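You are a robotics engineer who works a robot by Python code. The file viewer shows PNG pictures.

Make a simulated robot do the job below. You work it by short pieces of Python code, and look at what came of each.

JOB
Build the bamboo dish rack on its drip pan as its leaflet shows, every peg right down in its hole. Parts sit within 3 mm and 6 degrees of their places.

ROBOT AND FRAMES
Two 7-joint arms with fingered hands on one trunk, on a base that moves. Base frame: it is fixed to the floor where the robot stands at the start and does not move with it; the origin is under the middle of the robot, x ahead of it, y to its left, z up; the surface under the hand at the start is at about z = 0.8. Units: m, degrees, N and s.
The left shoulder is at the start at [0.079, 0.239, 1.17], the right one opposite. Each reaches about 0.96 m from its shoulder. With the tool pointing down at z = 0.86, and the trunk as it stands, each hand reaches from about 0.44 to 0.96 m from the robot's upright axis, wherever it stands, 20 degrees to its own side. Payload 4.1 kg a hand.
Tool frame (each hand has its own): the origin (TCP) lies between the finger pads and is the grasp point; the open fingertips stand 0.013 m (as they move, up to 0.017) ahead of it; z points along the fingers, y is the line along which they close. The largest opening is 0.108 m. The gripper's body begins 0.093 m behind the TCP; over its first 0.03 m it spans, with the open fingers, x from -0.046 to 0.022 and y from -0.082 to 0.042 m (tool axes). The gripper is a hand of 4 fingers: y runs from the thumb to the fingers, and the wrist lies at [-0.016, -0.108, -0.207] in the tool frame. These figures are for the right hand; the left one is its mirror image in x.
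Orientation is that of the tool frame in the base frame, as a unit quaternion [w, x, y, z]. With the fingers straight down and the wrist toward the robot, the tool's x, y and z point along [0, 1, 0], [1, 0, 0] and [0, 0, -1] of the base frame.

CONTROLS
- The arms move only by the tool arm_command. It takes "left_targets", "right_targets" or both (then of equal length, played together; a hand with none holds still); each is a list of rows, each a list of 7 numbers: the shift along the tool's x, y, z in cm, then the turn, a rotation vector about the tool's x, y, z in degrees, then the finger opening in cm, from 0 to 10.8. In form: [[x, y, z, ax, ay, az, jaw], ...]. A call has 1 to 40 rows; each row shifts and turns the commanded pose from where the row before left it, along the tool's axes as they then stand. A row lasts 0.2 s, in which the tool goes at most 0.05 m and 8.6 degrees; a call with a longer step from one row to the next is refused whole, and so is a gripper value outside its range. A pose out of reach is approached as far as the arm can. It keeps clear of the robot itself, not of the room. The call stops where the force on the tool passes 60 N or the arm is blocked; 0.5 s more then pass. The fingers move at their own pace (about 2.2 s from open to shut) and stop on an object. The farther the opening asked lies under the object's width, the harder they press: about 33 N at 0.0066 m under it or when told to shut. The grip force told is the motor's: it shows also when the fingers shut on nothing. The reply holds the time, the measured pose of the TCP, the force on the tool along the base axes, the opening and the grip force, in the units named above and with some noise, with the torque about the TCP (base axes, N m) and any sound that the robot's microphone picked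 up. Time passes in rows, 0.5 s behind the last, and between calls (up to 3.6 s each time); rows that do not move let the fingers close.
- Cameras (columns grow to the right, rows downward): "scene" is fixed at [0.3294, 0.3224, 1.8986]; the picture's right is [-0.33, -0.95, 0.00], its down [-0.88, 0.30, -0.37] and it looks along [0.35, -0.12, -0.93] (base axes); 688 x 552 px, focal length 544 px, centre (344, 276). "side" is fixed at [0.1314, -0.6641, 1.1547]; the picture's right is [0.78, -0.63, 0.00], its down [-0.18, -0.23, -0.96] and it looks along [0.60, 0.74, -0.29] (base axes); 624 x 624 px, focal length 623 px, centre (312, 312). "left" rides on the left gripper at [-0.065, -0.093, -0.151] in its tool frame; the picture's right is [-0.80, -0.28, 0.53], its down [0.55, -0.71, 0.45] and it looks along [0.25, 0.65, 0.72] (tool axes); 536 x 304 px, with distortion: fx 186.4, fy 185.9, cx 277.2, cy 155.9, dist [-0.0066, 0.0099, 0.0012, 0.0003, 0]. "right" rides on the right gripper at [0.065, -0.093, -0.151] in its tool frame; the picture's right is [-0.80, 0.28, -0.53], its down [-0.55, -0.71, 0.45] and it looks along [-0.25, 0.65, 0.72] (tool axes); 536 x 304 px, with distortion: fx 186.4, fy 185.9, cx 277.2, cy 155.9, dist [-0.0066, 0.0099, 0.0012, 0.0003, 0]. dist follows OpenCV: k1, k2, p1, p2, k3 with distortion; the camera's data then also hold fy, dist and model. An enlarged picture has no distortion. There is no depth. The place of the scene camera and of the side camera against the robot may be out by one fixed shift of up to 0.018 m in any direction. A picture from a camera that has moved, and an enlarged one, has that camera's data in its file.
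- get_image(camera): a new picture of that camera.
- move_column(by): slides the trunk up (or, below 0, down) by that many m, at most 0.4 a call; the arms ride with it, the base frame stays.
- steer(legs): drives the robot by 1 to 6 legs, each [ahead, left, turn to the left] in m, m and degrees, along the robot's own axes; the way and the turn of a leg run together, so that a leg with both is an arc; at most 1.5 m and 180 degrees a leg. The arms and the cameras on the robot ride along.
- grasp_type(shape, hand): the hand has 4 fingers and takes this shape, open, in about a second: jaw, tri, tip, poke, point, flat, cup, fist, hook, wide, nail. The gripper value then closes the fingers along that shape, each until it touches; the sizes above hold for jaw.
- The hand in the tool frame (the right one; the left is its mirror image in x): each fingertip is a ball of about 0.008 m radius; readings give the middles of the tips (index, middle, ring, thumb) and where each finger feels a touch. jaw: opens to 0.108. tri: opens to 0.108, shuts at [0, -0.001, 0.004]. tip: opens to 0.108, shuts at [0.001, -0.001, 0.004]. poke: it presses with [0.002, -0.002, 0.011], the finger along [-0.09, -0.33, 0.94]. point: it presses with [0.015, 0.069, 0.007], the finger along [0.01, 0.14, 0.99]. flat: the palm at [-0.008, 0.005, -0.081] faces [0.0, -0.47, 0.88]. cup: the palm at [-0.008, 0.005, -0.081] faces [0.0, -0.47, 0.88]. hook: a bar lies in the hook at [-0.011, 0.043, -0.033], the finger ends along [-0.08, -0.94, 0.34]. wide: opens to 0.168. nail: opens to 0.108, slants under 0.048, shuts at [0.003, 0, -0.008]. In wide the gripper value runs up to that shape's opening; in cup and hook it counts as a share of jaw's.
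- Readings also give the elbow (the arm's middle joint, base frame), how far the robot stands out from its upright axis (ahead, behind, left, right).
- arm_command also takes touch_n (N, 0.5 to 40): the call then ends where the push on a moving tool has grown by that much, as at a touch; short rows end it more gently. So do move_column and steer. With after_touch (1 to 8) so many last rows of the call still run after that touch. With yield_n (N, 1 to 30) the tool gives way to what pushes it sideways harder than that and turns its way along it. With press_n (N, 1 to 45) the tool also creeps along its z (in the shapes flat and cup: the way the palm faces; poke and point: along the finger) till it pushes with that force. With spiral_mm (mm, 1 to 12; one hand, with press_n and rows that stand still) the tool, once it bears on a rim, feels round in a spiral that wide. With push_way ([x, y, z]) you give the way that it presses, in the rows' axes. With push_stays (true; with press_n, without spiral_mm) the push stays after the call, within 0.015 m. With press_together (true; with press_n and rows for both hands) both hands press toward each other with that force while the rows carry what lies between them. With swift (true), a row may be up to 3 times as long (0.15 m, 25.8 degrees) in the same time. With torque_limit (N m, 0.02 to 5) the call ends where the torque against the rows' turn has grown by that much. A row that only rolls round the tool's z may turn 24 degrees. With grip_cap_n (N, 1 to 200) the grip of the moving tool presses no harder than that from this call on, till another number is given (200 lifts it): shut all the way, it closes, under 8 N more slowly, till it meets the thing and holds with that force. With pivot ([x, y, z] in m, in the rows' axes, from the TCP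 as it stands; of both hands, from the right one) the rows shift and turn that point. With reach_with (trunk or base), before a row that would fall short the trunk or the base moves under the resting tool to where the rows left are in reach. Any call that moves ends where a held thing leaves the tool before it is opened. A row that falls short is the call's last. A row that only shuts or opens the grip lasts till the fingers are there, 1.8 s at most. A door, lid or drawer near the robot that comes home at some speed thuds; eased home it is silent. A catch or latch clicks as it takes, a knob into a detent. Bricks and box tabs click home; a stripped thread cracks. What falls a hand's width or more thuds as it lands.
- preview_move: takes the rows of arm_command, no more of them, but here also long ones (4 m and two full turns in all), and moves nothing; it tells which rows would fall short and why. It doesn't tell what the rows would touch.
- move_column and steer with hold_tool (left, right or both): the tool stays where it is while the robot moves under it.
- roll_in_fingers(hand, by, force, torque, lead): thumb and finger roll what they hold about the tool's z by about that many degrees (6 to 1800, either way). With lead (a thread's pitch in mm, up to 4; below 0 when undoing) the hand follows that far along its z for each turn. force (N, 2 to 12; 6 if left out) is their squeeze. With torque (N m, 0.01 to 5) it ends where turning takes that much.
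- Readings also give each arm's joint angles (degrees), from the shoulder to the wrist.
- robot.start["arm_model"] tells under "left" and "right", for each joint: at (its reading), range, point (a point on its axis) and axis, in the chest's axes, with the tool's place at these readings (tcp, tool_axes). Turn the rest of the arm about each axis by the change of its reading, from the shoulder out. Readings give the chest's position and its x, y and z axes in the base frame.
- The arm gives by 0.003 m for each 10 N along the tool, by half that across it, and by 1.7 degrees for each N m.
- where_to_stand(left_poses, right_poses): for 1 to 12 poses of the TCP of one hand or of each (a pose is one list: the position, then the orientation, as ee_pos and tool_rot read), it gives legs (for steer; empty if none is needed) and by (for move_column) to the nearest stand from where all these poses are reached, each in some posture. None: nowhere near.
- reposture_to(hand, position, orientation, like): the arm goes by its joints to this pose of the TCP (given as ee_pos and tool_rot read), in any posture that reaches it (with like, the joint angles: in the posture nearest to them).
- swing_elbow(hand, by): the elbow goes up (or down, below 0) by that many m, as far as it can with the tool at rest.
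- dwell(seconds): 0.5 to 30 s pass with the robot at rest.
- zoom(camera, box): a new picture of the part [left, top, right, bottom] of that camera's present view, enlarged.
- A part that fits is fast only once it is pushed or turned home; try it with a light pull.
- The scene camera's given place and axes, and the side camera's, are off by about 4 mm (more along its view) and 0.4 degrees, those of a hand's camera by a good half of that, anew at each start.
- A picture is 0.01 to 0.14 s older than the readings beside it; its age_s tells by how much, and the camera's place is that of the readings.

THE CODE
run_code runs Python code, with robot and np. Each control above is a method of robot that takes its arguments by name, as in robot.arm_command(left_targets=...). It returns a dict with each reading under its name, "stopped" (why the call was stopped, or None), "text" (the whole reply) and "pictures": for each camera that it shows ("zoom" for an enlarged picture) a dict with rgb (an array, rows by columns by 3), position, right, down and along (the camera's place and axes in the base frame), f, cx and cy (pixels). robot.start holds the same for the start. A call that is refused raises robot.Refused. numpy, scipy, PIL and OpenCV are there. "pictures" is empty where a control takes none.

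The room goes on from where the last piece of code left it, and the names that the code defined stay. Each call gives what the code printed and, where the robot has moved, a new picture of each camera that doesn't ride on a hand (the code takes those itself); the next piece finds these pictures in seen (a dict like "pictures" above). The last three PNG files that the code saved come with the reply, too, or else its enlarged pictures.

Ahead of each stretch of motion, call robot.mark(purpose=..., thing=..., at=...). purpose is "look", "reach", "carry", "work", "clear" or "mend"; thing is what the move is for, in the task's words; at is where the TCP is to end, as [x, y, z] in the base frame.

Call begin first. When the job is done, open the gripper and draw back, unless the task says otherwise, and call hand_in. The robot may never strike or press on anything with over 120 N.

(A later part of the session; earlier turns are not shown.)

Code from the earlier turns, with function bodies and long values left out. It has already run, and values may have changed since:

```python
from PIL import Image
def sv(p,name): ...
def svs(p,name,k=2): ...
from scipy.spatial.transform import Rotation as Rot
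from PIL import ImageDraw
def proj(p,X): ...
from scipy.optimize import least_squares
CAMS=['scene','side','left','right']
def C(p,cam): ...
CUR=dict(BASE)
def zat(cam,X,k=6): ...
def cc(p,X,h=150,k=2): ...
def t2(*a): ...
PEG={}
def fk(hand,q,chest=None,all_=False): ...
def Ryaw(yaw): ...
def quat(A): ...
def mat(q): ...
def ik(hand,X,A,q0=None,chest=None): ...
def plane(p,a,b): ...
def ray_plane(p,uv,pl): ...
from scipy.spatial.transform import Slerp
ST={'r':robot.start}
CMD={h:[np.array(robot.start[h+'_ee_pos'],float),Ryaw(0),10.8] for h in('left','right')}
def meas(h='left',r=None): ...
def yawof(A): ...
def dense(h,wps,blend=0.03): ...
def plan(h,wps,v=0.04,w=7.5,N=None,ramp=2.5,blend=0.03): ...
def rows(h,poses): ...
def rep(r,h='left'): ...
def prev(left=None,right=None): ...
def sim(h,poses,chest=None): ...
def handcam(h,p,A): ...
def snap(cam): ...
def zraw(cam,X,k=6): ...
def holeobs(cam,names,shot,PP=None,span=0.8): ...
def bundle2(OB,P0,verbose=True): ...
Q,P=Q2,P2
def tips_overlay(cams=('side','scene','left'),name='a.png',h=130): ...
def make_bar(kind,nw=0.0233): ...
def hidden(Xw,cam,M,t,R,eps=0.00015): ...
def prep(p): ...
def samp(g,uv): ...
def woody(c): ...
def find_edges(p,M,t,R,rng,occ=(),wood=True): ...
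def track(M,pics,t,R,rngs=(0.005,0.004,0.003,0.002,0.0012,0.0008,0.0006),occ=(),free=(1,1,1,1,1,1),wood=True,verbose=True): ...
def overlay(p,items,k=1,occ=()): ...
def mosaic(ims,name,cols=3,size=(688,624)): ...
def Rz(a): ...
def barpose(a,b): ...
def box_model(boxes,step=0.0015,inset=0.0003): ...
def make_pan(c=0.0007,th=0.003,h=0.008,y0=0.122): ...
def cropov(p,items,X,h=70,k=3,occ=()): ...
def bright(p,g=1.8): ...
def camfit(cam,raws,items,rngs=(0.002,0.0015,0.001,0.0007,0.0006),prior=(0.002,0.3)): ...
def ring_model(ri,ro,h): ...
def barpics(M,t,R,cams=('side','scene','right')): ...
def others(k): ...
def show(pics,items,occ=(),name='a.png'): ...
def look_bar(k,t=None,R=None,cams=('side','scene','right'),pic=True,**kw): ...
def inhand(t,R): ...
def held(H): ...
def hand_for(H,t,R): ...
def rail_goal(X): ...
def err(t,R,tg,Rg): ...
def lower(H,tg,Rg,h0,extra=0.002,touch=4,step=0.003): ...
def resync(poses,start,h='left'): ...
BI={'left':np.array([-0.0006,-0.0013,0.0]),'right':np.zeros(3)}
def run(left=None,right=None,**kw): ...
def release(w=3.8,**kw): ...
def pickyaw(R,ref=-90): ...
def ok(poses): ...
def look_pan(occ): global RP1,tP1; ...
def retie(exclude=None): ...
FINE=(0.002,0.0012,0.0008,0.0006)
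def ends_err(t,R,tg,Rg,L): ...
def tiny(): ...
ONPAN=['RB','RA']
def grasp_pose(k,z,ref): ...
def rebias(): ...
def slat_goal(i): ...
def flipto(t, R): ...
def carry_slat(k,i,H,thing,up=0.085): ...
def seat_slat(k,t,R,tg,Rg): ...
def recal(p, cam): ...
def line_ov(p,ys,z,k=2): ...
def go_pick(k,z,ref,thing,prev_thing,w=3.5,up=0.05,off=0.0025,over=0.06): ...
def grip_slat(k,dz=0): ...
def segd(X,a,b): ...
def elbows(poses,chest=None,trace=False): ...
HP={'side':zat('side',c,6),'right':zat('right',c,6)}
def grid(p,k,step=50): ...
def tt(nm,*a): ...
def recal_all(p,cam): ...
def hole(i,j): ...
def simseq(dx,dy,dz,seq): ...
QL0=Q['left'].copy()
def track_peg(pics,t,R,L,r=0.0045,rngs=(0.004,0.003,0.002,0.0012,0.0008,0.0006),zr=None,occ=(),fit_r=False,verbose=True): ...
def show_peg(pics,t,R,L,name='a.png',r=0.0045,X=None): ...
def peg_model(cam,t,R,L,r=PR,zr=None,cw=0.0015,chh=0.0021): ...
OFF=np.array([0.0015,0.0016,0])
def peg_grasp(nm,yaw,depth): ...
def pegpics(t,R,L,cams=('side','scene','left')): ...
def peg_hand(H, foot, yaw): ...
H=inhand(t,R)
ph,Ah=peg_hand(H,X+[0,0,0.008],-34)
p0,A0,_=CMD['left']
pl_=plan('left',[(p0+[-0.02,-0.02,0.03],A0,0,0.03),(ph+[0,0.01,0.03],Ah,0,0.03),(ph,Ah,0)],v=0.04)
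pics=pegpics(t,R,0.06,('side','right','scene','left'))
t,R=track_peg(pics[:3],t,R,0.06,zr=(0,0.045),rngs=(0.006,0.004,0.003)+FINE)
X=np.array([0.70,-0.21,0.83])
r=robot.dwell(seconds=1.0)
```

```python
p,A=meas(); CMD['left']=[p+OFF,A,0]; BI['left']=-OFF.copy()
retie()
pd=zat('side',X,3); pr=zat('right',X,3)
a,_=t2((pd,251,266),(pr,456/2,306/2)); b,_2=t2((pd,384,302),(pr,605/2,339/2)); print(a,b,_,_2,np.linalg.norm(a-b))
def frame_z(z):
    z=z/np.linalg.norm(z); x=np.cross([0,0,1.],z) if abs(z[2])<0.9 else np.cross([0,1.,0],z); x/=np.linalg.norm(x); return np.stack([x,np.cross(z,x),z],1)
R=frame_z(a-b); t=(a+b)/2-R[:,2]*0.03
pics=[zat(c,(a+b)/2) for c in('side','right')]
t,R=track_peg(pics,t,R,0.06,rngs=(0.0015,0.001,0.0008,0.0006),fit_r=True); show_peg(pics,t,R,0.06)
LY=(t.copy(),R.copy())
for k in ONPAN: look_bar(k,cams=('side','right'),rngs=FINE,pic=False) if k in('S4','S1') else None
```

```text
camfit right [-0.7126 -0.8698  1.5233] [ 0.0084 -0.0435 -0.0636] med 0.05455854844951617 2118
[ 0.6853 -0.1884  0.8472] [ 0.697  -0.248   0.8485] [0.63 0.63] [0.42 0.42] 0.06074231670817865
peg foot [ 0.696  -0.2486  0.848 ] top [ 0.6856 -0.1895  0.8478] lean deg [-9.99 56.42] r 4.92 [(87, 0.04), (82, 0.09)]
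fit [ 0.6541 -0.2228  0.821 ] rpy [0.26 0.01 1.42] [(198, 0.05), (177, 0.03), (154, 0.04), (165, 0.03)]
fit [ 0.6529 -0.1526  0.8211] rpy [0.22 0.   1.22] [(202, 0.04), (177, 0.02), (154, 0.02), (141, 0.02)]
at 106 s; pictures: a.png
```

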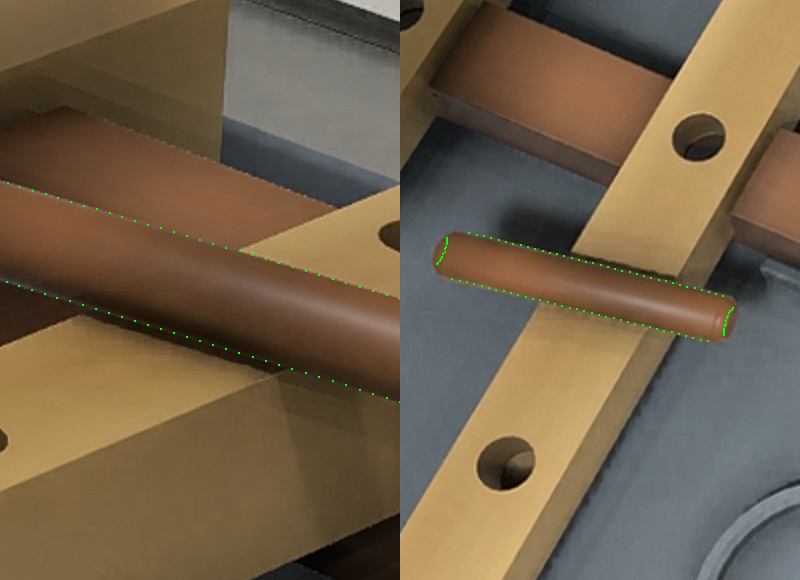

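```python
t,R=LY; u=-R[:,2].copy(); u[2]=0; u/=np.linalg.norm(u)
PINCH=t+R[:,2]*0.050
def pickA(b):
    z=np.cos(np.radians(b))*np.array([0,0,-1.])+np.sin(np.radians(b))*u; y=np.cross([0,0,1.],u); return np.stack([np.cross(y,z),y,z],1)
Ap=pickA(37); print(PINCH,Ap,yawof(Ap)); ut=Ap.T@u; print('peg dir in tool',ut)
def placeA(yaw,ut):
    A=Ryaw(yaw); ax=A@ut; v=np.cross(ax,[0,0,-1.]); ang=np.arctan2(np.linalg.norm(v),-ax[2]); return Rot.from_rotvec(v/np.linalg.norm(v)*ang).as_matrix()@A
ch=np.array(ST['r']['chest position']); q=np.array(ST['r']['left_joint angles'],float)
A0=CMD['left'][1]; p0=CMD['left'][0]
def walk(q,pa,Aa,pb,Ab,n=10):
    sl=Slerp([0,1],Rot.from_matrix([Aa,Ab])); mx=0; lo=9
    for s in np.linspace(0,1,n+1)[1:]:
        q,e=ik('left',pa+(pb-pa)*s,sl(s).as_matrix(),q,ch); mx=max(mx,e); J=fk('left',q,ch,True)[2]; lo=min(lo,J[3][2])
    print('  q',np.round(q).astype(int),'elbow',J[3],'wrist',J[5],'cam',pb+Ab@np.array([-0.065,-0.093,-0.151]),'err %.1f lowest elbow %.3f'%(mx,lo)); return q
q1=walk(q,p0,A0,PINCH,Ap)
for yaw in(-45,-70,-90,-110,-130):
    print(yaw); walk(q1,PINCH+[0,0,0.06],Ap,hole(0,1)+[0,0,0.037],placeA(yaw,ut),n=16)
```

```text
[ 0.6873 -0.1994  0.8478] [[-0.1392  0.9847  0.1049]
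 [ 0.7864  0.1743 -0.5926]
 [-0.6018 -0.     -0.7986]] 10.037132035504134
peg dir in tool [-0.7986  0.      0.6018]
  q [ 40  -2 -53  89   0 -71  94] elbow [0.3898 0.1859 0.8847] wrist [ 0.5568 -0.0828  1.0033] cam [ 0.5889 -0.1772  1.0075] err 0.0 lowest elbow 0.885
-45
  q [ 74 -10 -88  74  11 -95  40] elbow [0.466  0.0822 1.0392] wrist [ 0.4677 -0.2563  1.0175] cam [ 0.4754 -0.27    0.919 ] err 0.0 lowest elbow 0.915
-70
  q [ 74   3 -91  91   7 -76  33] elbow [0.5014 0.1614 1.0502] wrist [ 0.471  -0.1744  1.0175] cam [ 0.4722 -0.1901  0.919 ] err 0.0 lowest elbow 0.913
-90
  q [ 75  12 -94  97   4 -55  27] elbow [0.5185 0.2189 1.0714] wrist [ 0.4986 -0.1147  1.0175] cam [ 0.4944 -0.1299  0.919 ] err 0.0 lowest elbow 0.911
-110
  q [ 79  19 -98  96   2 -29  24] elbow [0.5284 0.2582 1.1049] wrist [ 0.545  -0.0681  1.0175] cam [ 0.5358 -0.0808  0.919 ] err 0.0 lowest elbow 0.910
-130
  q [  81   22 -100   86   -8    1   25] elbow [0.5311 0.272  1.1219] wrist [ 0.6045 -0.0401  1.0175] cam [ 0.5915 -0.049   0.919 ] err 0.0 lowest elbow 0.907
at 106 s; pictures: none, as the robot has not moved
```

```python
robot.mark(purpose='mend',thing='first short peg',at=[float(x) for x in PINCH])
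r=robot.grasp_type(shape='tip',hand='left'); ST['r']=r; print(r['left_fingertips']); CMD['left'][2]=2.4
TIPC=np.array([-0.001,-0.001,0.004])
gp=PINCH-Ap@TIPC-[0,0,0.0025]
pl_=plan('left',[(gp+[0,0,0.05],Ap,2.4,0.02),(gp+[0,0,0.025],Ap,2.4)],v=0.02,w=5.5)
elbows(pl_); assert ok(pl_)
r=run(pl_); print(r['left_elbow'],r['left_fingertips'],r['left_gripper_width'])
retie(); p0,A=meas()
for c,n in(('side','a'),('right','b')):
    p=zat(c,p0+OFF-[0,0,0.005]); k=1 if c=='side' else 2
    im=Image.fromarray(p['rgb']).resize((p['rgb'].shape[1]*k,p['rgb'].shape[0]*k),Image.BICUBIC); d=ImageDraw.Draw(im)
    for tt_ in (p0+OFF+[0,0,0.0025]+np.array(r['left_fingertips'])@A.T)[[0,3]]:
        uu,vv=proj(p,tt_)[0]*k; rr=k*p['f']*0.007/((tt_-p['position'])@p['along']); d.ellipse([uu-rr,vv-rr,uu+rr,vv+rr],outline=(0,255,0))
    im.save(n+'.png'); HP[c]=p
snap('left'); HP['left']=zat('left',p0,3); svs(HP['left'],'c.png')
```

```text
[[-0.0023, 0.0605, 0.004], [0.0098, -0.0058, -0.0498], [0.0271, -0.0071, -0.0618], [0.0072, -0.058, 0.0026]]
elbow least clear of counter 0.074 [0.3994 0.187  0.8927] arm axis to cup 0.348 last [0.3994 0.187  0.8927] q [ 42.  -2. -51.  92.   2. -75.  93.] maxerr 0.0
15 every row is in reach
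t=110.8 stop=None left pos [ 0.6865 -0.1984  0.8731] yaw 10.00 err mm [-1.2 -2.4  0.2] deg [-0.05 -0.25 -0.03] F [0.3, -1.0, 0.1] T [-0.01, 0.0, 0.02] w 0.0231 ff 0.1
[0.432, 0.2168, 0.9239] [[-0.0002, 0.0184, 0.0037], [0.0093, -0.004, -0.0512], [0.0272, -0.0069, -0.0601], [0.0015, -0.0201, 0.0027]] 0.0231
camfit right [-0.7499 -0.9547  1.6005] [ 0.0011 -0.0512 -0.0611] med 0.05370627047915716 1989
at 111 s; pictures: scene, side, a.png, b.png, c.png
```

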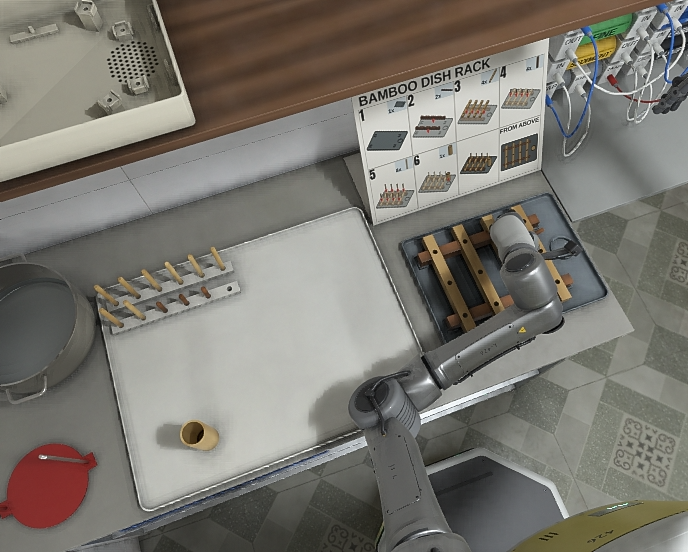

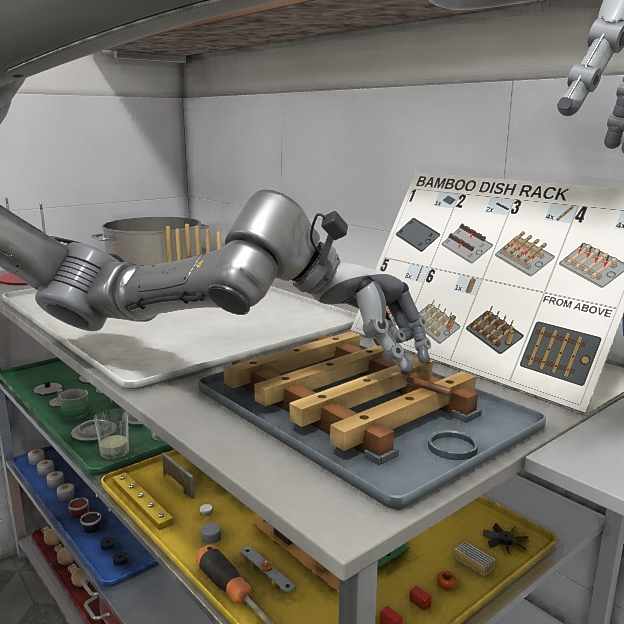

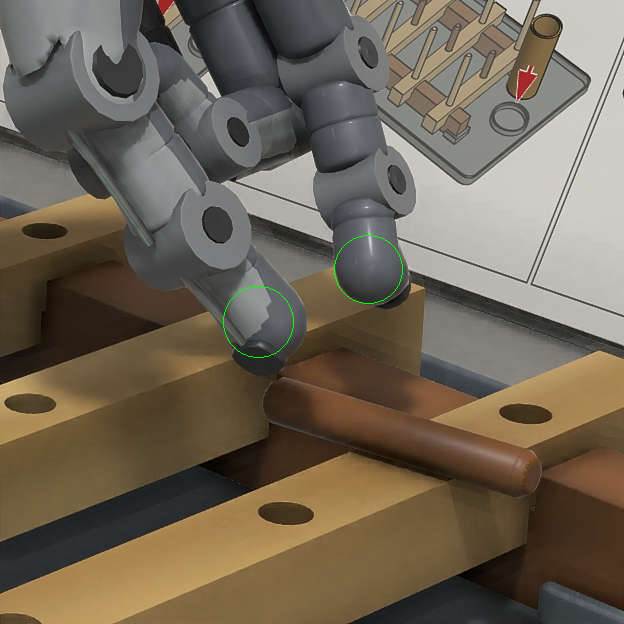

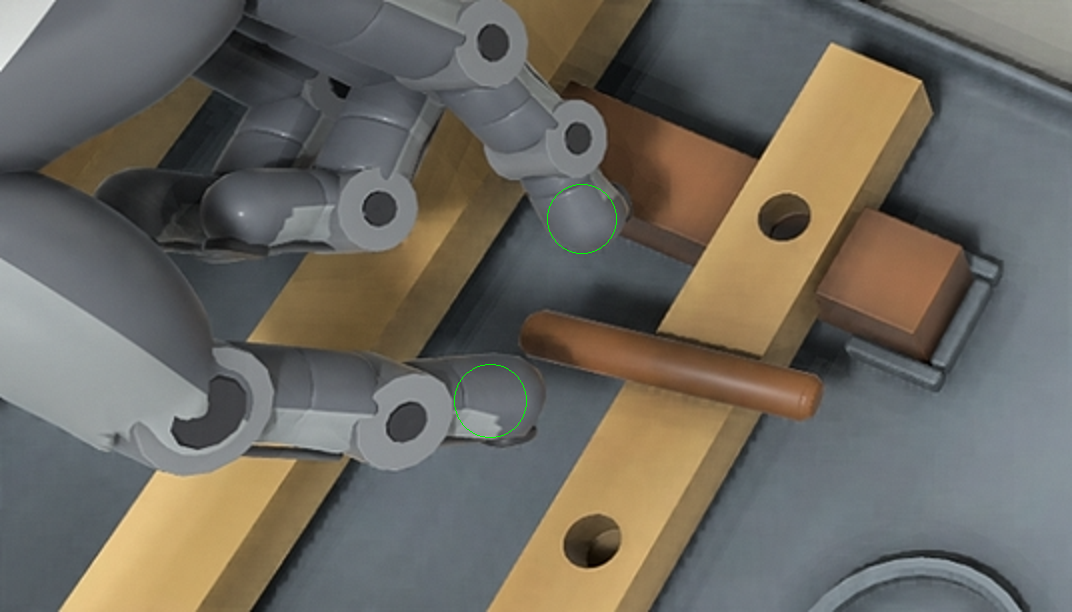

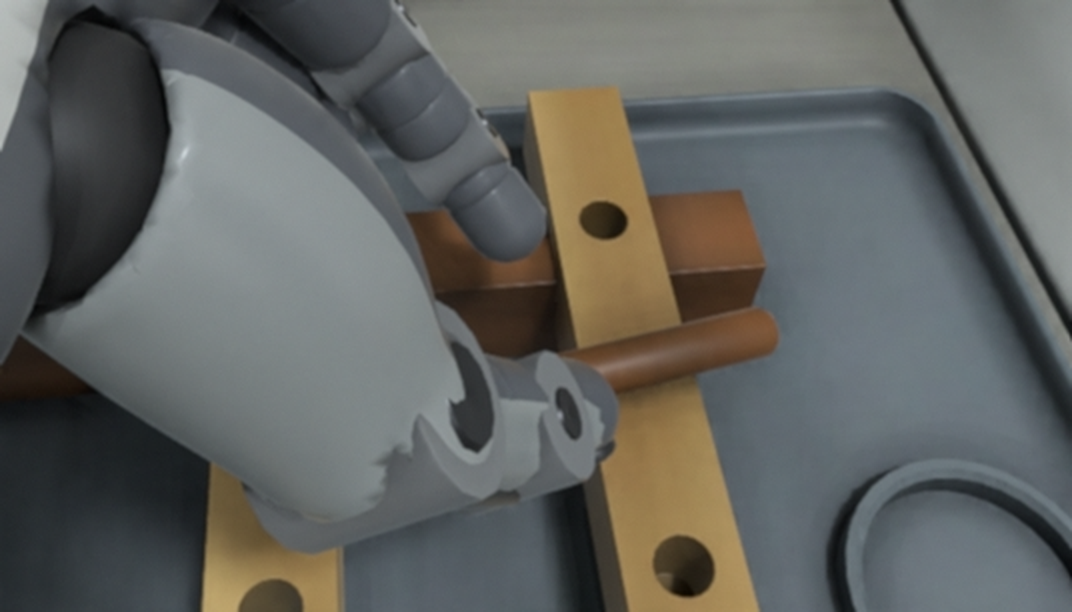

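```python
I,e1=t2((HP['side'],369,270),(HP['right'],585/2,216/2)); T,e2=t2((HP['side'],266,328),(HP['right'],503/2,394/2))
pc,Ac,_=CMD['left']; print(I,e1,T,e2,'in tool (cmd)',Ac.T@(I-pc)*1000,Ac.T@(T-pc)*1000)
mid=(I+T)/2+Ac[:,1]*0.0005; print('mid-pinch',(mid-PINCH)*1000)
gp=pc+(PINCH-mid)
r=run(plan('left',[(gp+[0,0,0.012],Ap,2.4,0.005),(gp,Ap,2.4)],v=0.008),touch_n=3); print(r['left_elbow'],r['left_fingertips'])
retie()
def tipview(I,T,peg=None):
    for c,n in(('side','a'),('right','b')):
        p=zat(c,(I+T)/2); k=2 if c=='side' else 3
        im=overlay(p,[] if peg is None else [(peg_model(p['position'],*peg),*peg[:2])],k); d=ImageDraw.Draw(im)
        for X_,rr in((I,0.007),(T,0.008)):
            uu,vv=proj(p,X_)[0]*k; rr=k*p['f']*rr/((X_-p['position'])@p['along']); d.ellipse([uu-rr,vv-rr,uu+rr,vv+rr],outline=(255,255,0))
        uu,vv=proj(p,(I+T)/2)[0]*k; im.crop((int(uu)-400,int(vv)-350,int(uu)+400,int(vv)+300)).save(n+'.png'); HP[c]=p
tipview(I+gp-pc,T+gp-pc,(*LY,0.06)); I,T=I+gp-pc,T+gp-pc
```

```text
[ 0.7072 -0.1958  0.8725] [0.24 0.24] [ 0.6704 -0.2012  0.8707] [0.21 0.21] in tool (cmd) [-2.3085 19.2442  2.2257] [ -0.323  -17.9715   2.9771]
mid-pinch [ 2.0009  0.9528 23.807 ]
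t=113.2 stop=None left pos [ 0.686  -0.1984  0.8494] yaw 10.00 err mm [ 0.3 -1.4  0.3] deg [-0.05 -0.25 -0.03] F [-0.1, -1.2, -0.8] T [0.0, 0.03, 0.02] w 0.0231 ff 0.1
[0.4249, 0.2204, 0.9122] [[-0.0002, 0.0184, 0.0037], [0.0093, -0.004, -0.0512], [0.0272, -0.0069, -0.0601], [0.0015, -0.0201, 0.0027]]
camfit right [-0.6644 -0.9361  1.6414] [-0.0038 -0.0588 -0.0599] med 0.055427685441950245 2056
at 113 s; pictures: scene, side, a.png, b.png
```

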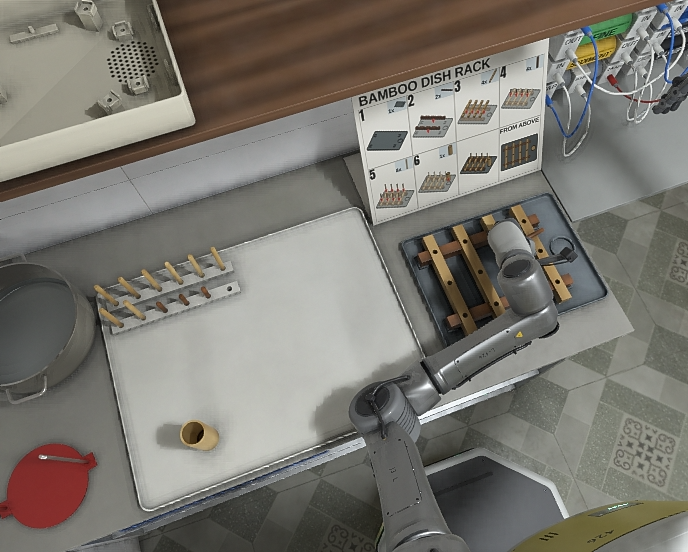

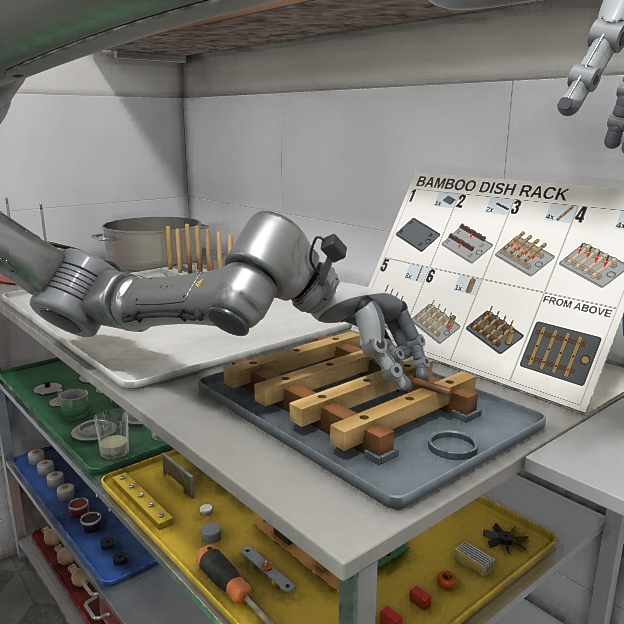

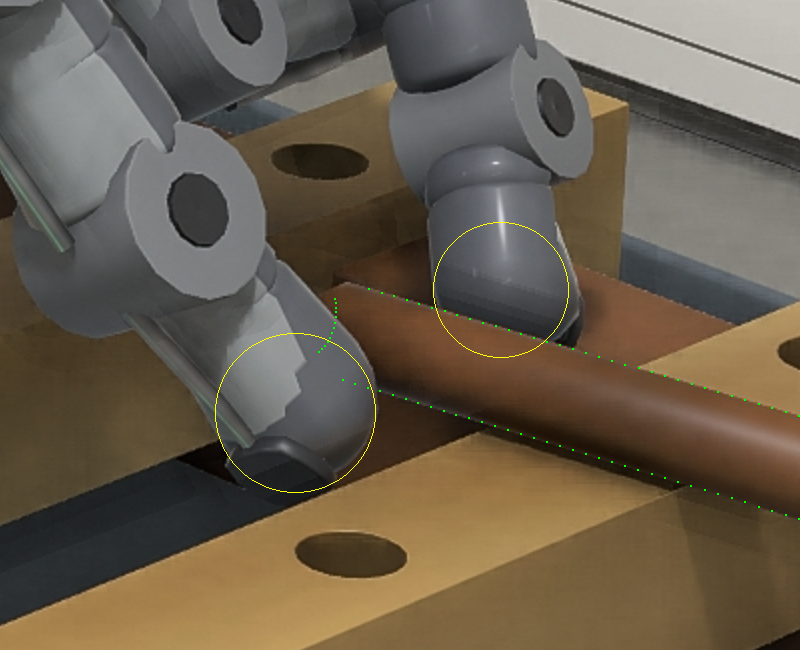

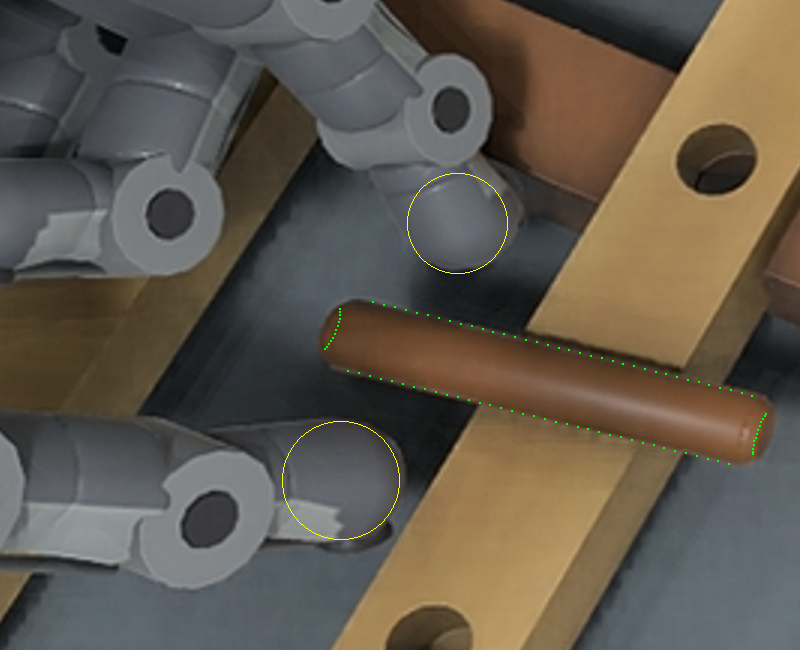

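```python
gp=gp+[0,0,-0.0012]
r=run([(gp,Ap,2.0),(gp,Ap,0.0)],grip_cap_n=7); print(r['left_fingertips'])
retie(); t,R=LY; pics=[zat(c,t+R[:,2]*0.035) for c in('side','right')]
t,R=track_peg(pics,t,R,0.06,rngs=(0.003,0.002,0.001,0.0008,0.0006),zr=(0.004,0.04))
tipview(PINCH+Ap[:,1]*0.0105,PINCH-Ap[:,1]*0.0115,(t,R,0.06))
```

```text
t=115.0 stop=None left pos [ 0.6847 -0.1989  0.848 ] yaw 10.00 err mm [-1.  -1.9  0.1] deg [-0.05 -0.25 -0.03] F [-0.4, -1.6, -0.3] T [0.02, -0.01, 0.0] w 0.0072 ff 7.2
   | left_touch: [[-0.0013, 0.006, 0.0035], -, -, [-0.0006, -0.0041, 0.0031]]
[[-0.0014, 0.0114, 0.0039], [0.0097, -0.0042, -0.056], [0.0275, -0.0068, -0.064], [-0.0011, -0.01, 0.0033]]
camfit right [-0.6578 -0.9451  1.6841] [-0.0058 -0.0583 -0.0624] med 0.05326446086538408 2104
peg foot [ 0.6946 -0.2487  0.85  ] top [ 0.687  -0.1892  0.8482] lean deg [-7.22 56.81] r 4.85 [(50, 0.07), (50, 0.06)]
at 115 s; pictures: scene, side, a.png, b.png
```

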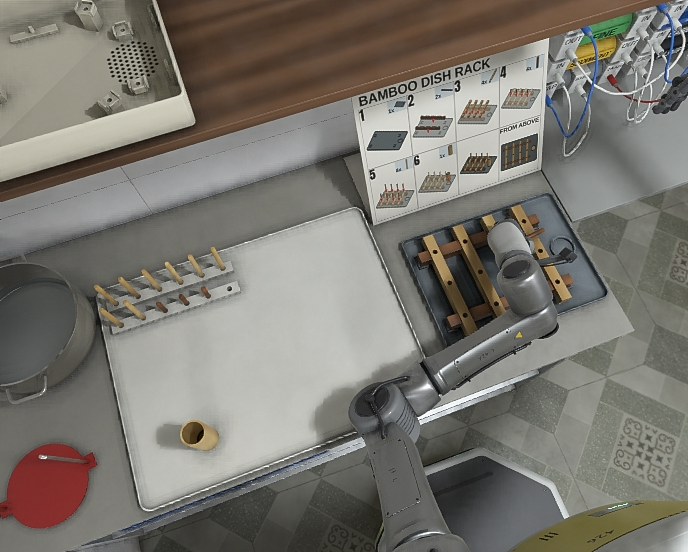

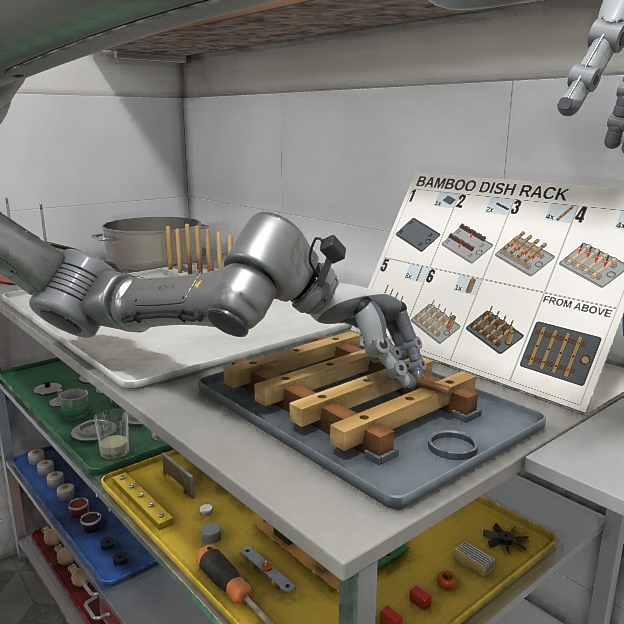

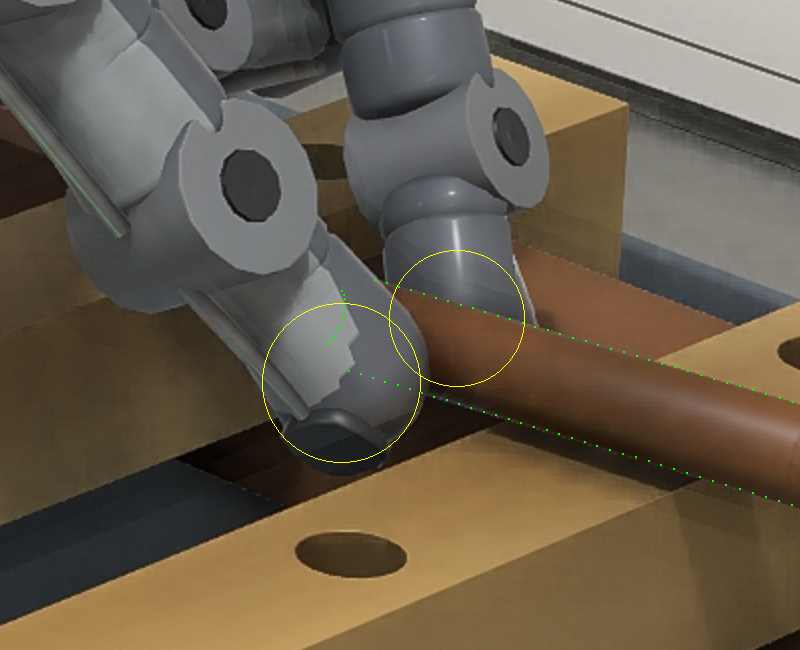

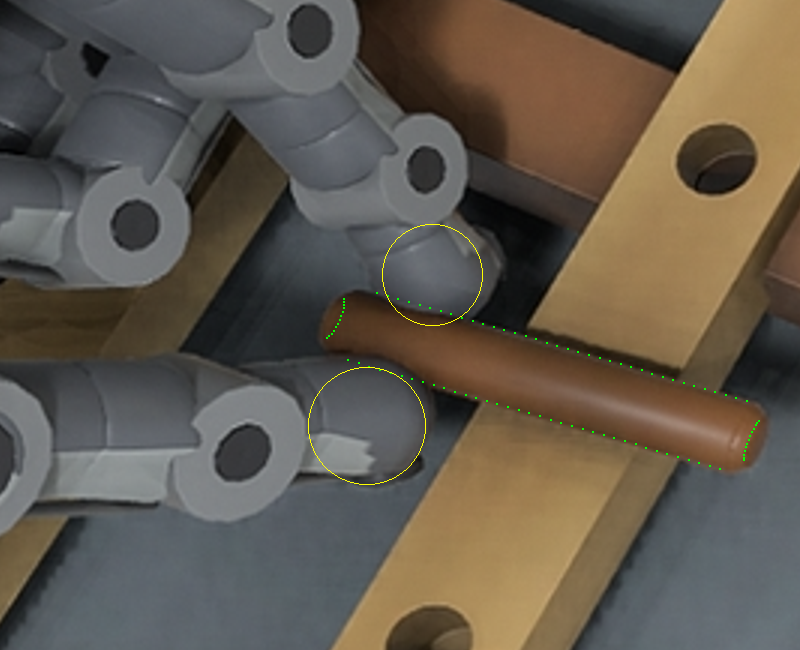

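```python
H=inhand(t,R); print(H[0],H[1][:,2])
def peg_hand(H,foot,yaw=None,A=None):
    A=Ryaw(yaw) if A is None else A; ax=A@H[1][:,2]; v=np.cross(ax,[0,0,1]); s=np.linalg.norm(v)
    A=Rot.from_rotvec(v/max(s,1e-9)*np.arctan2(s,ax[2])).as_matrix()@A
    return foot-A@H[0],A
X=hole(0,1); ph,Ah=peg_hand(H,X+[0,0,0.008],-72); p0,A0,_=CMD['left']; print(ph)
sl=Slerp([0,1],Rot.from_matrix([A0,Ah]))
pl_=plan('left',[(p0+[0,0,0.03],A0,0,0.02),(p0*0.6+ph*0.4+[0,0,0.045],sl(0.35).as_matrix(),0,0.02),(ph+[0,0,0.012],Ah,0,0.008),(ph,Ah,0)],v=0.02,w=6.5)
print('lowest foot',np.round([ (p+A@H[0])[2] for p,A,_ in pl_],3))
elbows(pl_); assert ok(pl_)
robot.mark(purpose='mend',thing='first short peg',at=[float(x) for x in ph-[0,0,0.022]])
r=run(pl_); print(r['left_elbow'],r['left_fingertips'])
retie()
t,R=held(H); pics=pegpics(t,R,0.06,('side','right','scene','left'))
t,R=track_peg(pics[:3],t,R,0.06,zr=(0,0.042),rngs=(0.006,0.004,0.003)+FINE); show_peg(pics,t,R,0.06); print('foot err mm',(t-X)*1000)
```

```text
[-0.0431 -0.0003  0.0299] [ 0.815   0.0487 -0.5774]
[ 0.654  -0.2206  0.9035]
lowest foot [0.854 0.865 0.881 0.883 0.884 0.886 0.888 0.888 0.888 0.885 0.883 0.88  0.877 0.875 0.872 0.87  0.868 0.866 0.864 0.863 0.862 0.855 0.851]
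elbow least clear of counter 0.095 [0.4281 0.2195 0.9151] arm axis to cup 0.331 last [0.5211 0.1681 1.1137] q [ 84.   7. -99.  96.   8. -73.  44.] maxerr 0.0
23 every row is in reach
t=120.1 stop=None left pos [ 0.6533 -0.2226  0.9046] yaw -73.16 err mm [-0.7 -2.   1.1] deg [0.01 0.05 0.28] F [0.5, 0.2, 0.0] T [-0.01, -0.01, 0.02] w 0.0073 ff 6.7
   | left_touch: [[-0.0007, 0.0052, 0.0035], -, -, [-0.0008, -0.0038, 0.0031]]
[0.5184, 0.1701, 1.1151] [[-0.0014, 0.0114, 0.0039], [0.0091, -0.002, -0.0638], [0.0285, -0.0055, -0.0703], [-0.0011, -0.01, 0.0033]]
camfit right [-0.9656 -0.5829  1.4185] [ 0.0371 -0.0214 -0.0431] med 0.05455003932595054 2373
peg foot [ 0.6558 -0.2225  0.8523] top [ 0.6654 -0.2136  0.9109] lean deg [9.19 8.57] r 4.85 [(58, 0.09), (0, None), (31, 0.36)]
foot err mm [1.7188 0.3387 9.2957]
at 120 s; pictures: scene, side, a.png
```

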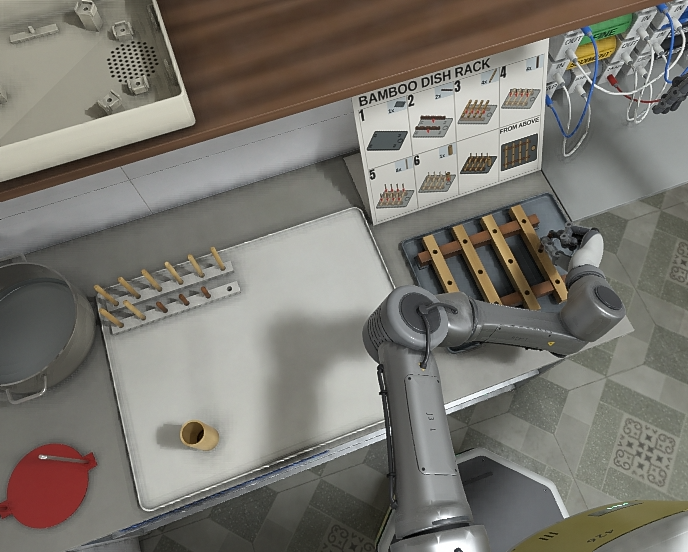

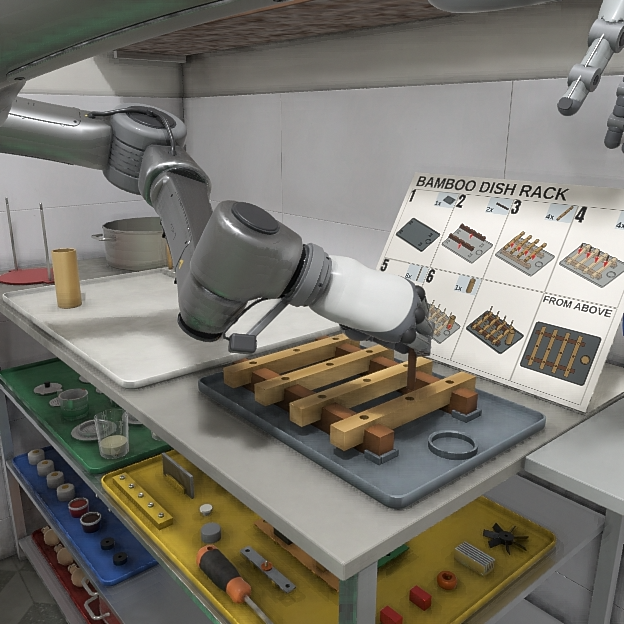

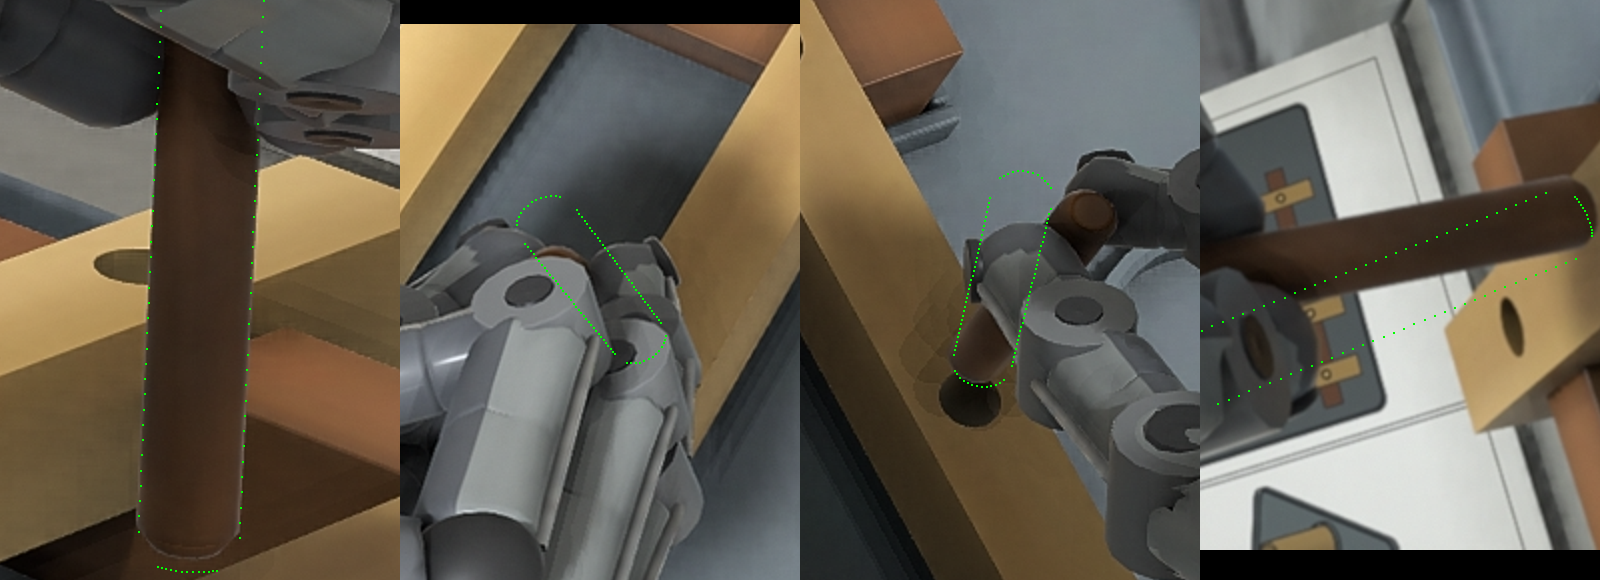

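```python
def leftw(p,d=None):
    q=dict(p); q['position']=p['position']+(OFF if d is None else d); return q
t,R=held(H); t=t+[0.001,0,0.003]
pics=[zat('side',t+[0,0,0.03]),zat('scene',t+[0,0,0.03]),leftw(zat('left',t+[0,0,0.02],3))]
t,R=track_peg(pics[:2],t,R,0.06,rngs=(0.003,0.002)+FINE); show_peg(pics,t,R,0.06); print('foot err mm',(t-X)*1000)
t3,R3=track_peg(pics,t,R,0.06,rngs=FINE)
```

```text
peg foot [ 0.6573 -0.2211  0.8533] top [ 0.6573 -0.2209  0.9133] lean deg [0.07 0.15] r 4.85 [(75, 0.05), (51, 0.14)]
foot err mm [ 3.1489  1.8064 10.3036]
peg foot [ 0.6566 -0.2218  0.8539] top [ 0.6564 -0.2216  0.9139] lean deg [-0.15  0.2 ] r 4.85 [(74, 0.06), (32, 0.42), (62, 0.05)]
at 120 s; pictures: a.png
```

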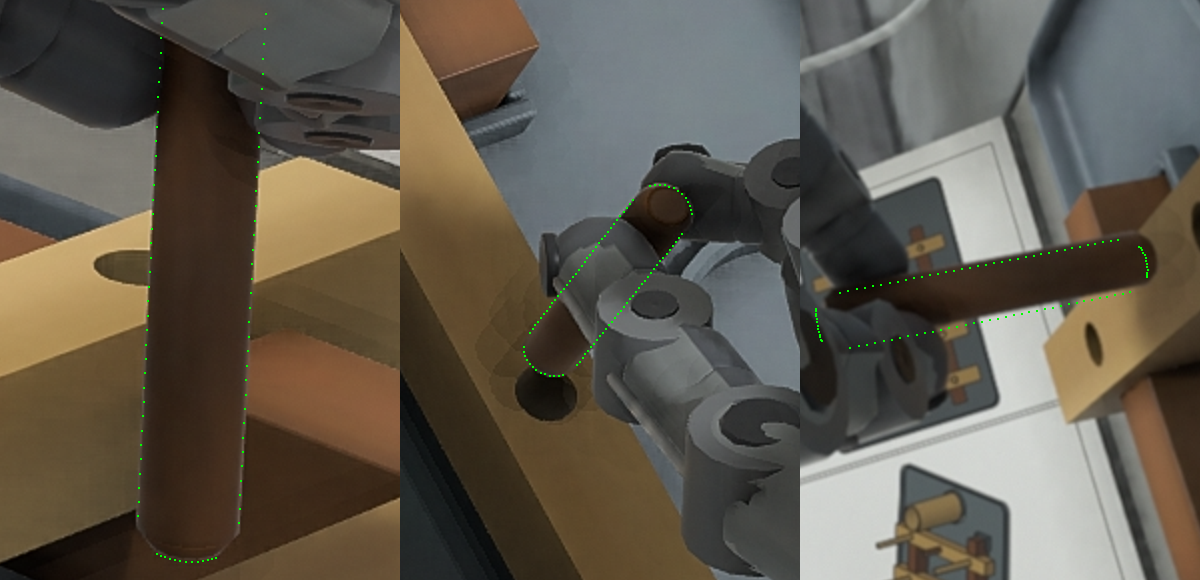

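```python
H=inhand(t,R); Ah=CMD['left'][1]
def footpose(H,foot,A): return foot-A@H[0],A,0
r=run([footpose(H,X+[0,0,z],Ah) for z in(0.006,0.0025)])
t,R=held(H); pics=[zat('side',t+[0,0,0.03]),zat('scene',t+[0,0,0.03])]
t,R=track_peg(pics,t,R,0.06,rngs=(0.002,)+FINE); print('foot err mm',(t-X)*1000)
if np.linalg.norm((t-X)[:2])<0.0018:
    H=inhand(t-0.25*(t-X)*[1,1,0],R)
    r=run([footpose(H,X+[0,0,z],Ah) for z in(0.001,-0.002,-0.005,-0.008,-0.011,-0.014,-0.017,-0.020)],touch_n=3)
    t,R=held(H); pics=[zat('side',t+[0,0,0.03]),zat('scene',t+[0,0,0.03])]
    t,R=track_peg(pics,t,R,0.06,rngs=(0.003,0.002)+FINE,zr=(max(X[2]-t[2],0)+0.003,0.06)); print('foot err mm',(t-X)*1000)
show_peg(pics,t,R,0.06)
```

```text
t=120.8 stop=None left pos [ 0.6507 -0.2228  0.8958] yaw -73.16 err mm [-0.2 -0.4  0.2] deg [0.01 0.05 0.28] F [-0.6, -1.2, -0.1] T [-0.02, 0.01, -0.02] w 0.0073 ff 7.1
   | left_touch: [[-0.0004, 0.0058, 0.0035], -, -, [-0.0003, -0.0048, 0.0032]]
peg foot [ 0.6541 -0.2222  0.8455] top [ 0.6546 -0.2224  0.9055] lean deg [ 0.46 -0.22] r 4.85 [(74, 0.09), (46, 0.12)]
foot err mm [-0.0029  0.689   2.4706]
t=123.3 stop=stopped in row 8 (left hand): the force on the tool changed by as much as was asked; the commanded pose now lies on the row's line, as far along as the tool got left pos [ 0.6491 -0.2234  0.8752] yaw -73.21 err mm [-1.8 -0.5  2. ] deg [-0.09  0.04  0.23] F [1.2, 0.6, 1.3] T [-0.01, -0.01, 0.01] w 0.0073 ff 7.1
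   | left_touch: [[-0.0008, 0.0066, 0.0045], -, -, [-0.0011, -0.0039, 0.0033]]
peg foot [ 0.6534 -0.2235  0.8249] top [ 0.6536 -0.2227  0.8849] lean deg [0.15 0.75] r 4.85 [(33, 0.12), (24, 0.06)]
foot err mm [ -0.6853  -0.6335 -18.0876]
at 123 s; pictures: scene, side, a.png
```

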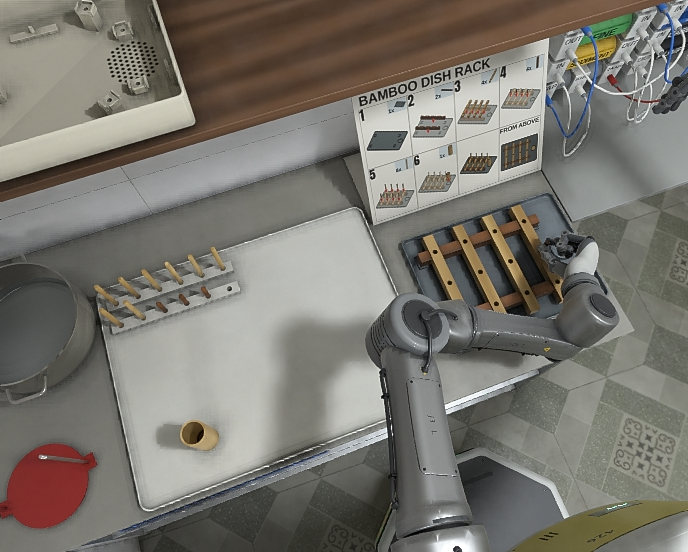

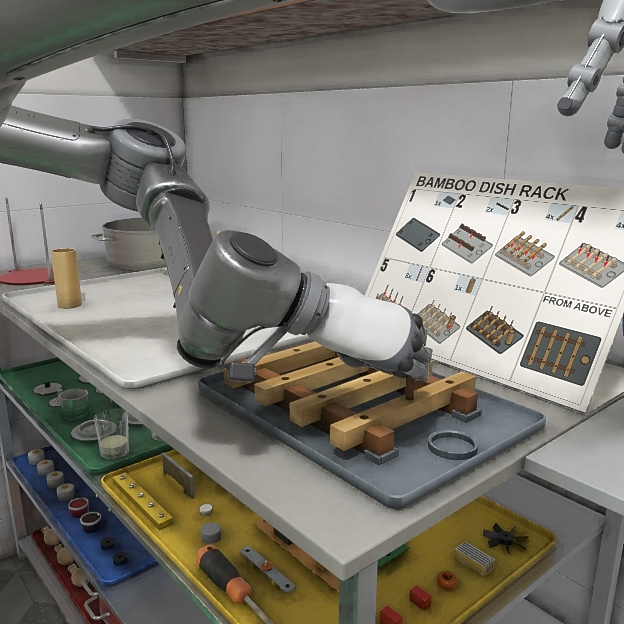

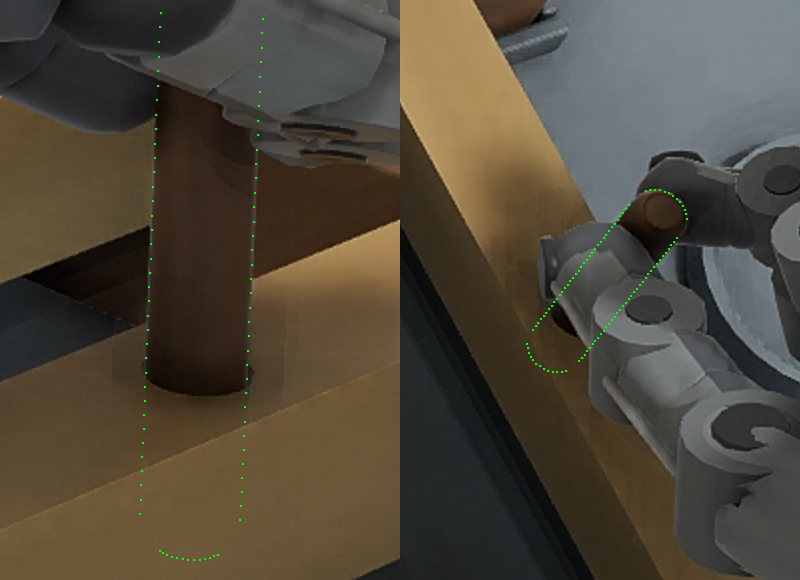

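```python
PLACED=[(X.copy(),0.042)]
QL1=QL0+np.array([0.0012,-0.001,0,0,0,0]); Q['left']=QL1.copy()
OFF=np.array([0.0012,0.0017,0.0]); OFFZ=0.002
GT=np.array([-0.0008,0.0008,0])
def peg_grasp(nm,yaw,depth): return PEG[nm]-[0,0,depth]-Ryaw(yaw)@GT
def tool_peg(nm,L,pic=True):
    # the standing peg's top in the tool frame, from the hand camera
    Q['left']=QL1.copy(); snap('left'); p,A=meas(); top=PEG[nm]-OFF-[0,0,OFFZ]
    pl=zat('left',top-[0,0,0.012],4); t=top-[0,0,L]; R=np.eye(3)
    for rng in(0.004,0.003,0.002,0.001,0.0006):
        M=peg_model(pl['position'],t,R,L,zr=(L-0.04,L)); i,e,n,w=find_edges(pl,M,t,R,rng,hand_occ(p,A))
        s=least_squares(lambda x:np.concatenate([((proj(pl,M['pts'][i]+t+[x[0]/1000,x[1]/1000,0])-e)*n).sum(1)*w,x*0.05]),[0,0],loss='cauchy',f_scale=max(rng*200,0.12)); t=t+[s.x[0]/1000,s.x[1]/1000,0]
    v=A.T@(t+[0,0,L]-p); print('peg top in tool mm',np.round(v*1000,1),len(i),'pts, top arc',int((M['pts'][i][:,2]>L-0.0025).sum()),'med %.2f'%np.median(np.abs(s.fun)))
    if pic: overlay(pl,[(M,t,R)],2).save('b.png')
    return v
def hand_occ(p,A):
    f=np.array(ST['r']['left_fingertips']); I,T=f[0],f[3]; m=np.array
    caps=[(I,I+m([0,.0075,-.017]),.0085),(I+m([0,.0075,-.017]),m([-.005,.019+I[1]*.65,-.039]),.011),(m([-.005,.019+I[1]*.65,-.039]),m([-.0096,.028,-.087]),.011),
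          (T,T+m([0,-.012,-.023]),.009),(T+m([0,-.012,-.023]),m([0,-.033+T[1]*.5,-.055]),.012),(m([0,-.033+T[1]*.5,-.055]),m([0,-.045,-.095]),.018),
          (m([.01,.022,-.04]),m([.009,-.003,-.04]),.011),(m([.033,.018,-.042]),m([.03,-.006,-.044]),.011),(m([.01,.022,-.04]),m([.0135,.034,-.088]),.011),(m([.033,.018,-.042]),m([.035,.028,-.089]),.011),
          (m([-.005,.02,-.092]),m([.002,-.06,-.14]),.018),(m([.03,.02,-.092]),m([.025,-.06,-.14]),.018),(m([.014,.025,-.092]),m([.014,-.06,-.14]),.02)]
    return [(dict(caps=[(p+A@a,p+A@b,r) for a,b,r in caps]),None,None)]
_hidden=hidden
def hidden(Xw,cam,M,t,R,eps=0.00015):
    if 'caps' not in M: return _hidden(Xw,cam,M,t,R,eps)
    hid=np.zeros(len(Xw),bool); d=cam-Xw; l=np.linalg.norm(d,axis=1); d=d/l[:,None]
    for a,b,r in M['caps']:
        for s in np.linspace(0,1,max(2,int(np.linalg.norm(b-a)/(0.5*r))+1)):
            v=a+s*(b-a)-Xw; k=(v*d).sum(1); hid|=(k>-0.002)&(k<l)&(np.linalg.norm(v-k[:,None]*d,axis=1)<r)
    return hid
p0,A0,_=CMD['left']; p0=p0.copy()
robot.mark(purpose='clear',thing='first short peg',at=[float(x) for x in p0+[0,0,0.045]]); release(2.2)
g=peg_grasp('F1',-32,0.007); hov=g+[0,0,0.022]
pl_=plan('left',[(p0+[0,0,0.06],A0,2.2,0.035),([g[0]-0.03,g[1]-0.1,0.96],-34,2.0,0.05),(g+[0,0,0.085],-32,2.0,0.025),(hov,-32,2.0)])
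assert elbows(pl_)>0.09 and ok(pl_)
robot.mark(purpose='reach',thing='second short peg',at=[float(x) for x in g])
r=run(pl_); print(r['left_elbow'],r['left_fingertips'])
v=tool_peg('F1',0.06)
t,R=X-[0,0,0.018],np.eye(3); pics=[zat(c,t+[0,0,0.04]) for c in('side','scene')]
t,R=track_peg(pics,t,R,0.06,rngs=(0.002,)+FINE,zr=(0.021,0.06)); show_peg(pics,t,R,0.06,X=X+[0,0,0.02])
```

```text
t=125.0 stop=None left pos [ 0.6501 -0.2244  0.8751] yaw -73.16 err mm [-0.8 -1.5  0.3] deg [0.01 0.05 0.28] F [-0.2, -0.4, -0.7] T [0.0, 0.01, -0.01] w 0.0219 ff 0.0
   | left_mean force: [0.19, 0.1, 0.44]
   | right_mean force: [0.07, -0.03, 0.18]
elbow least clear of counter 0.278 [0.5171 0.1645 1.0976] arm axis to cup 0.218 last [0.3812 0.5589 1.1809] q [ 67.  72. -77.  78. 106. -40. -19.] maxerr 0.0
23 every row is in reach
t=130.9 stop=None left pos [0.7911 0.47   0.8824] yaw -32.00 err mm [-3.8 -1.   1.2] deg [-0.1  -0.06 -0.  ] F [0.0, 0.9, -0.4] T [-0.03, -0.01, 0.02] w 0.0203 ff 0.0
[0.3718, 0.568, 1.1874] [[0.0002, 0.0182, 0.0053], [0.0083, -0.0042, -0.0507], [0.027, -0.0072, -0.0602], [0.0007, -0.018, 0.0033]]
peg top in tool mm [ 0.7  4.  18.2] 51 pts, top arc 13 med 0.05
peg foot [ 0.6538 -0.2229  0.8251] top [ 0.6538 -0.2231  0.8851] lean deg [ 0.01 -0.17] r 4.85 [(61, 0.06), (61, 0.06)]
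at 131 s; pictures: scene, side, b.png, a.png
```

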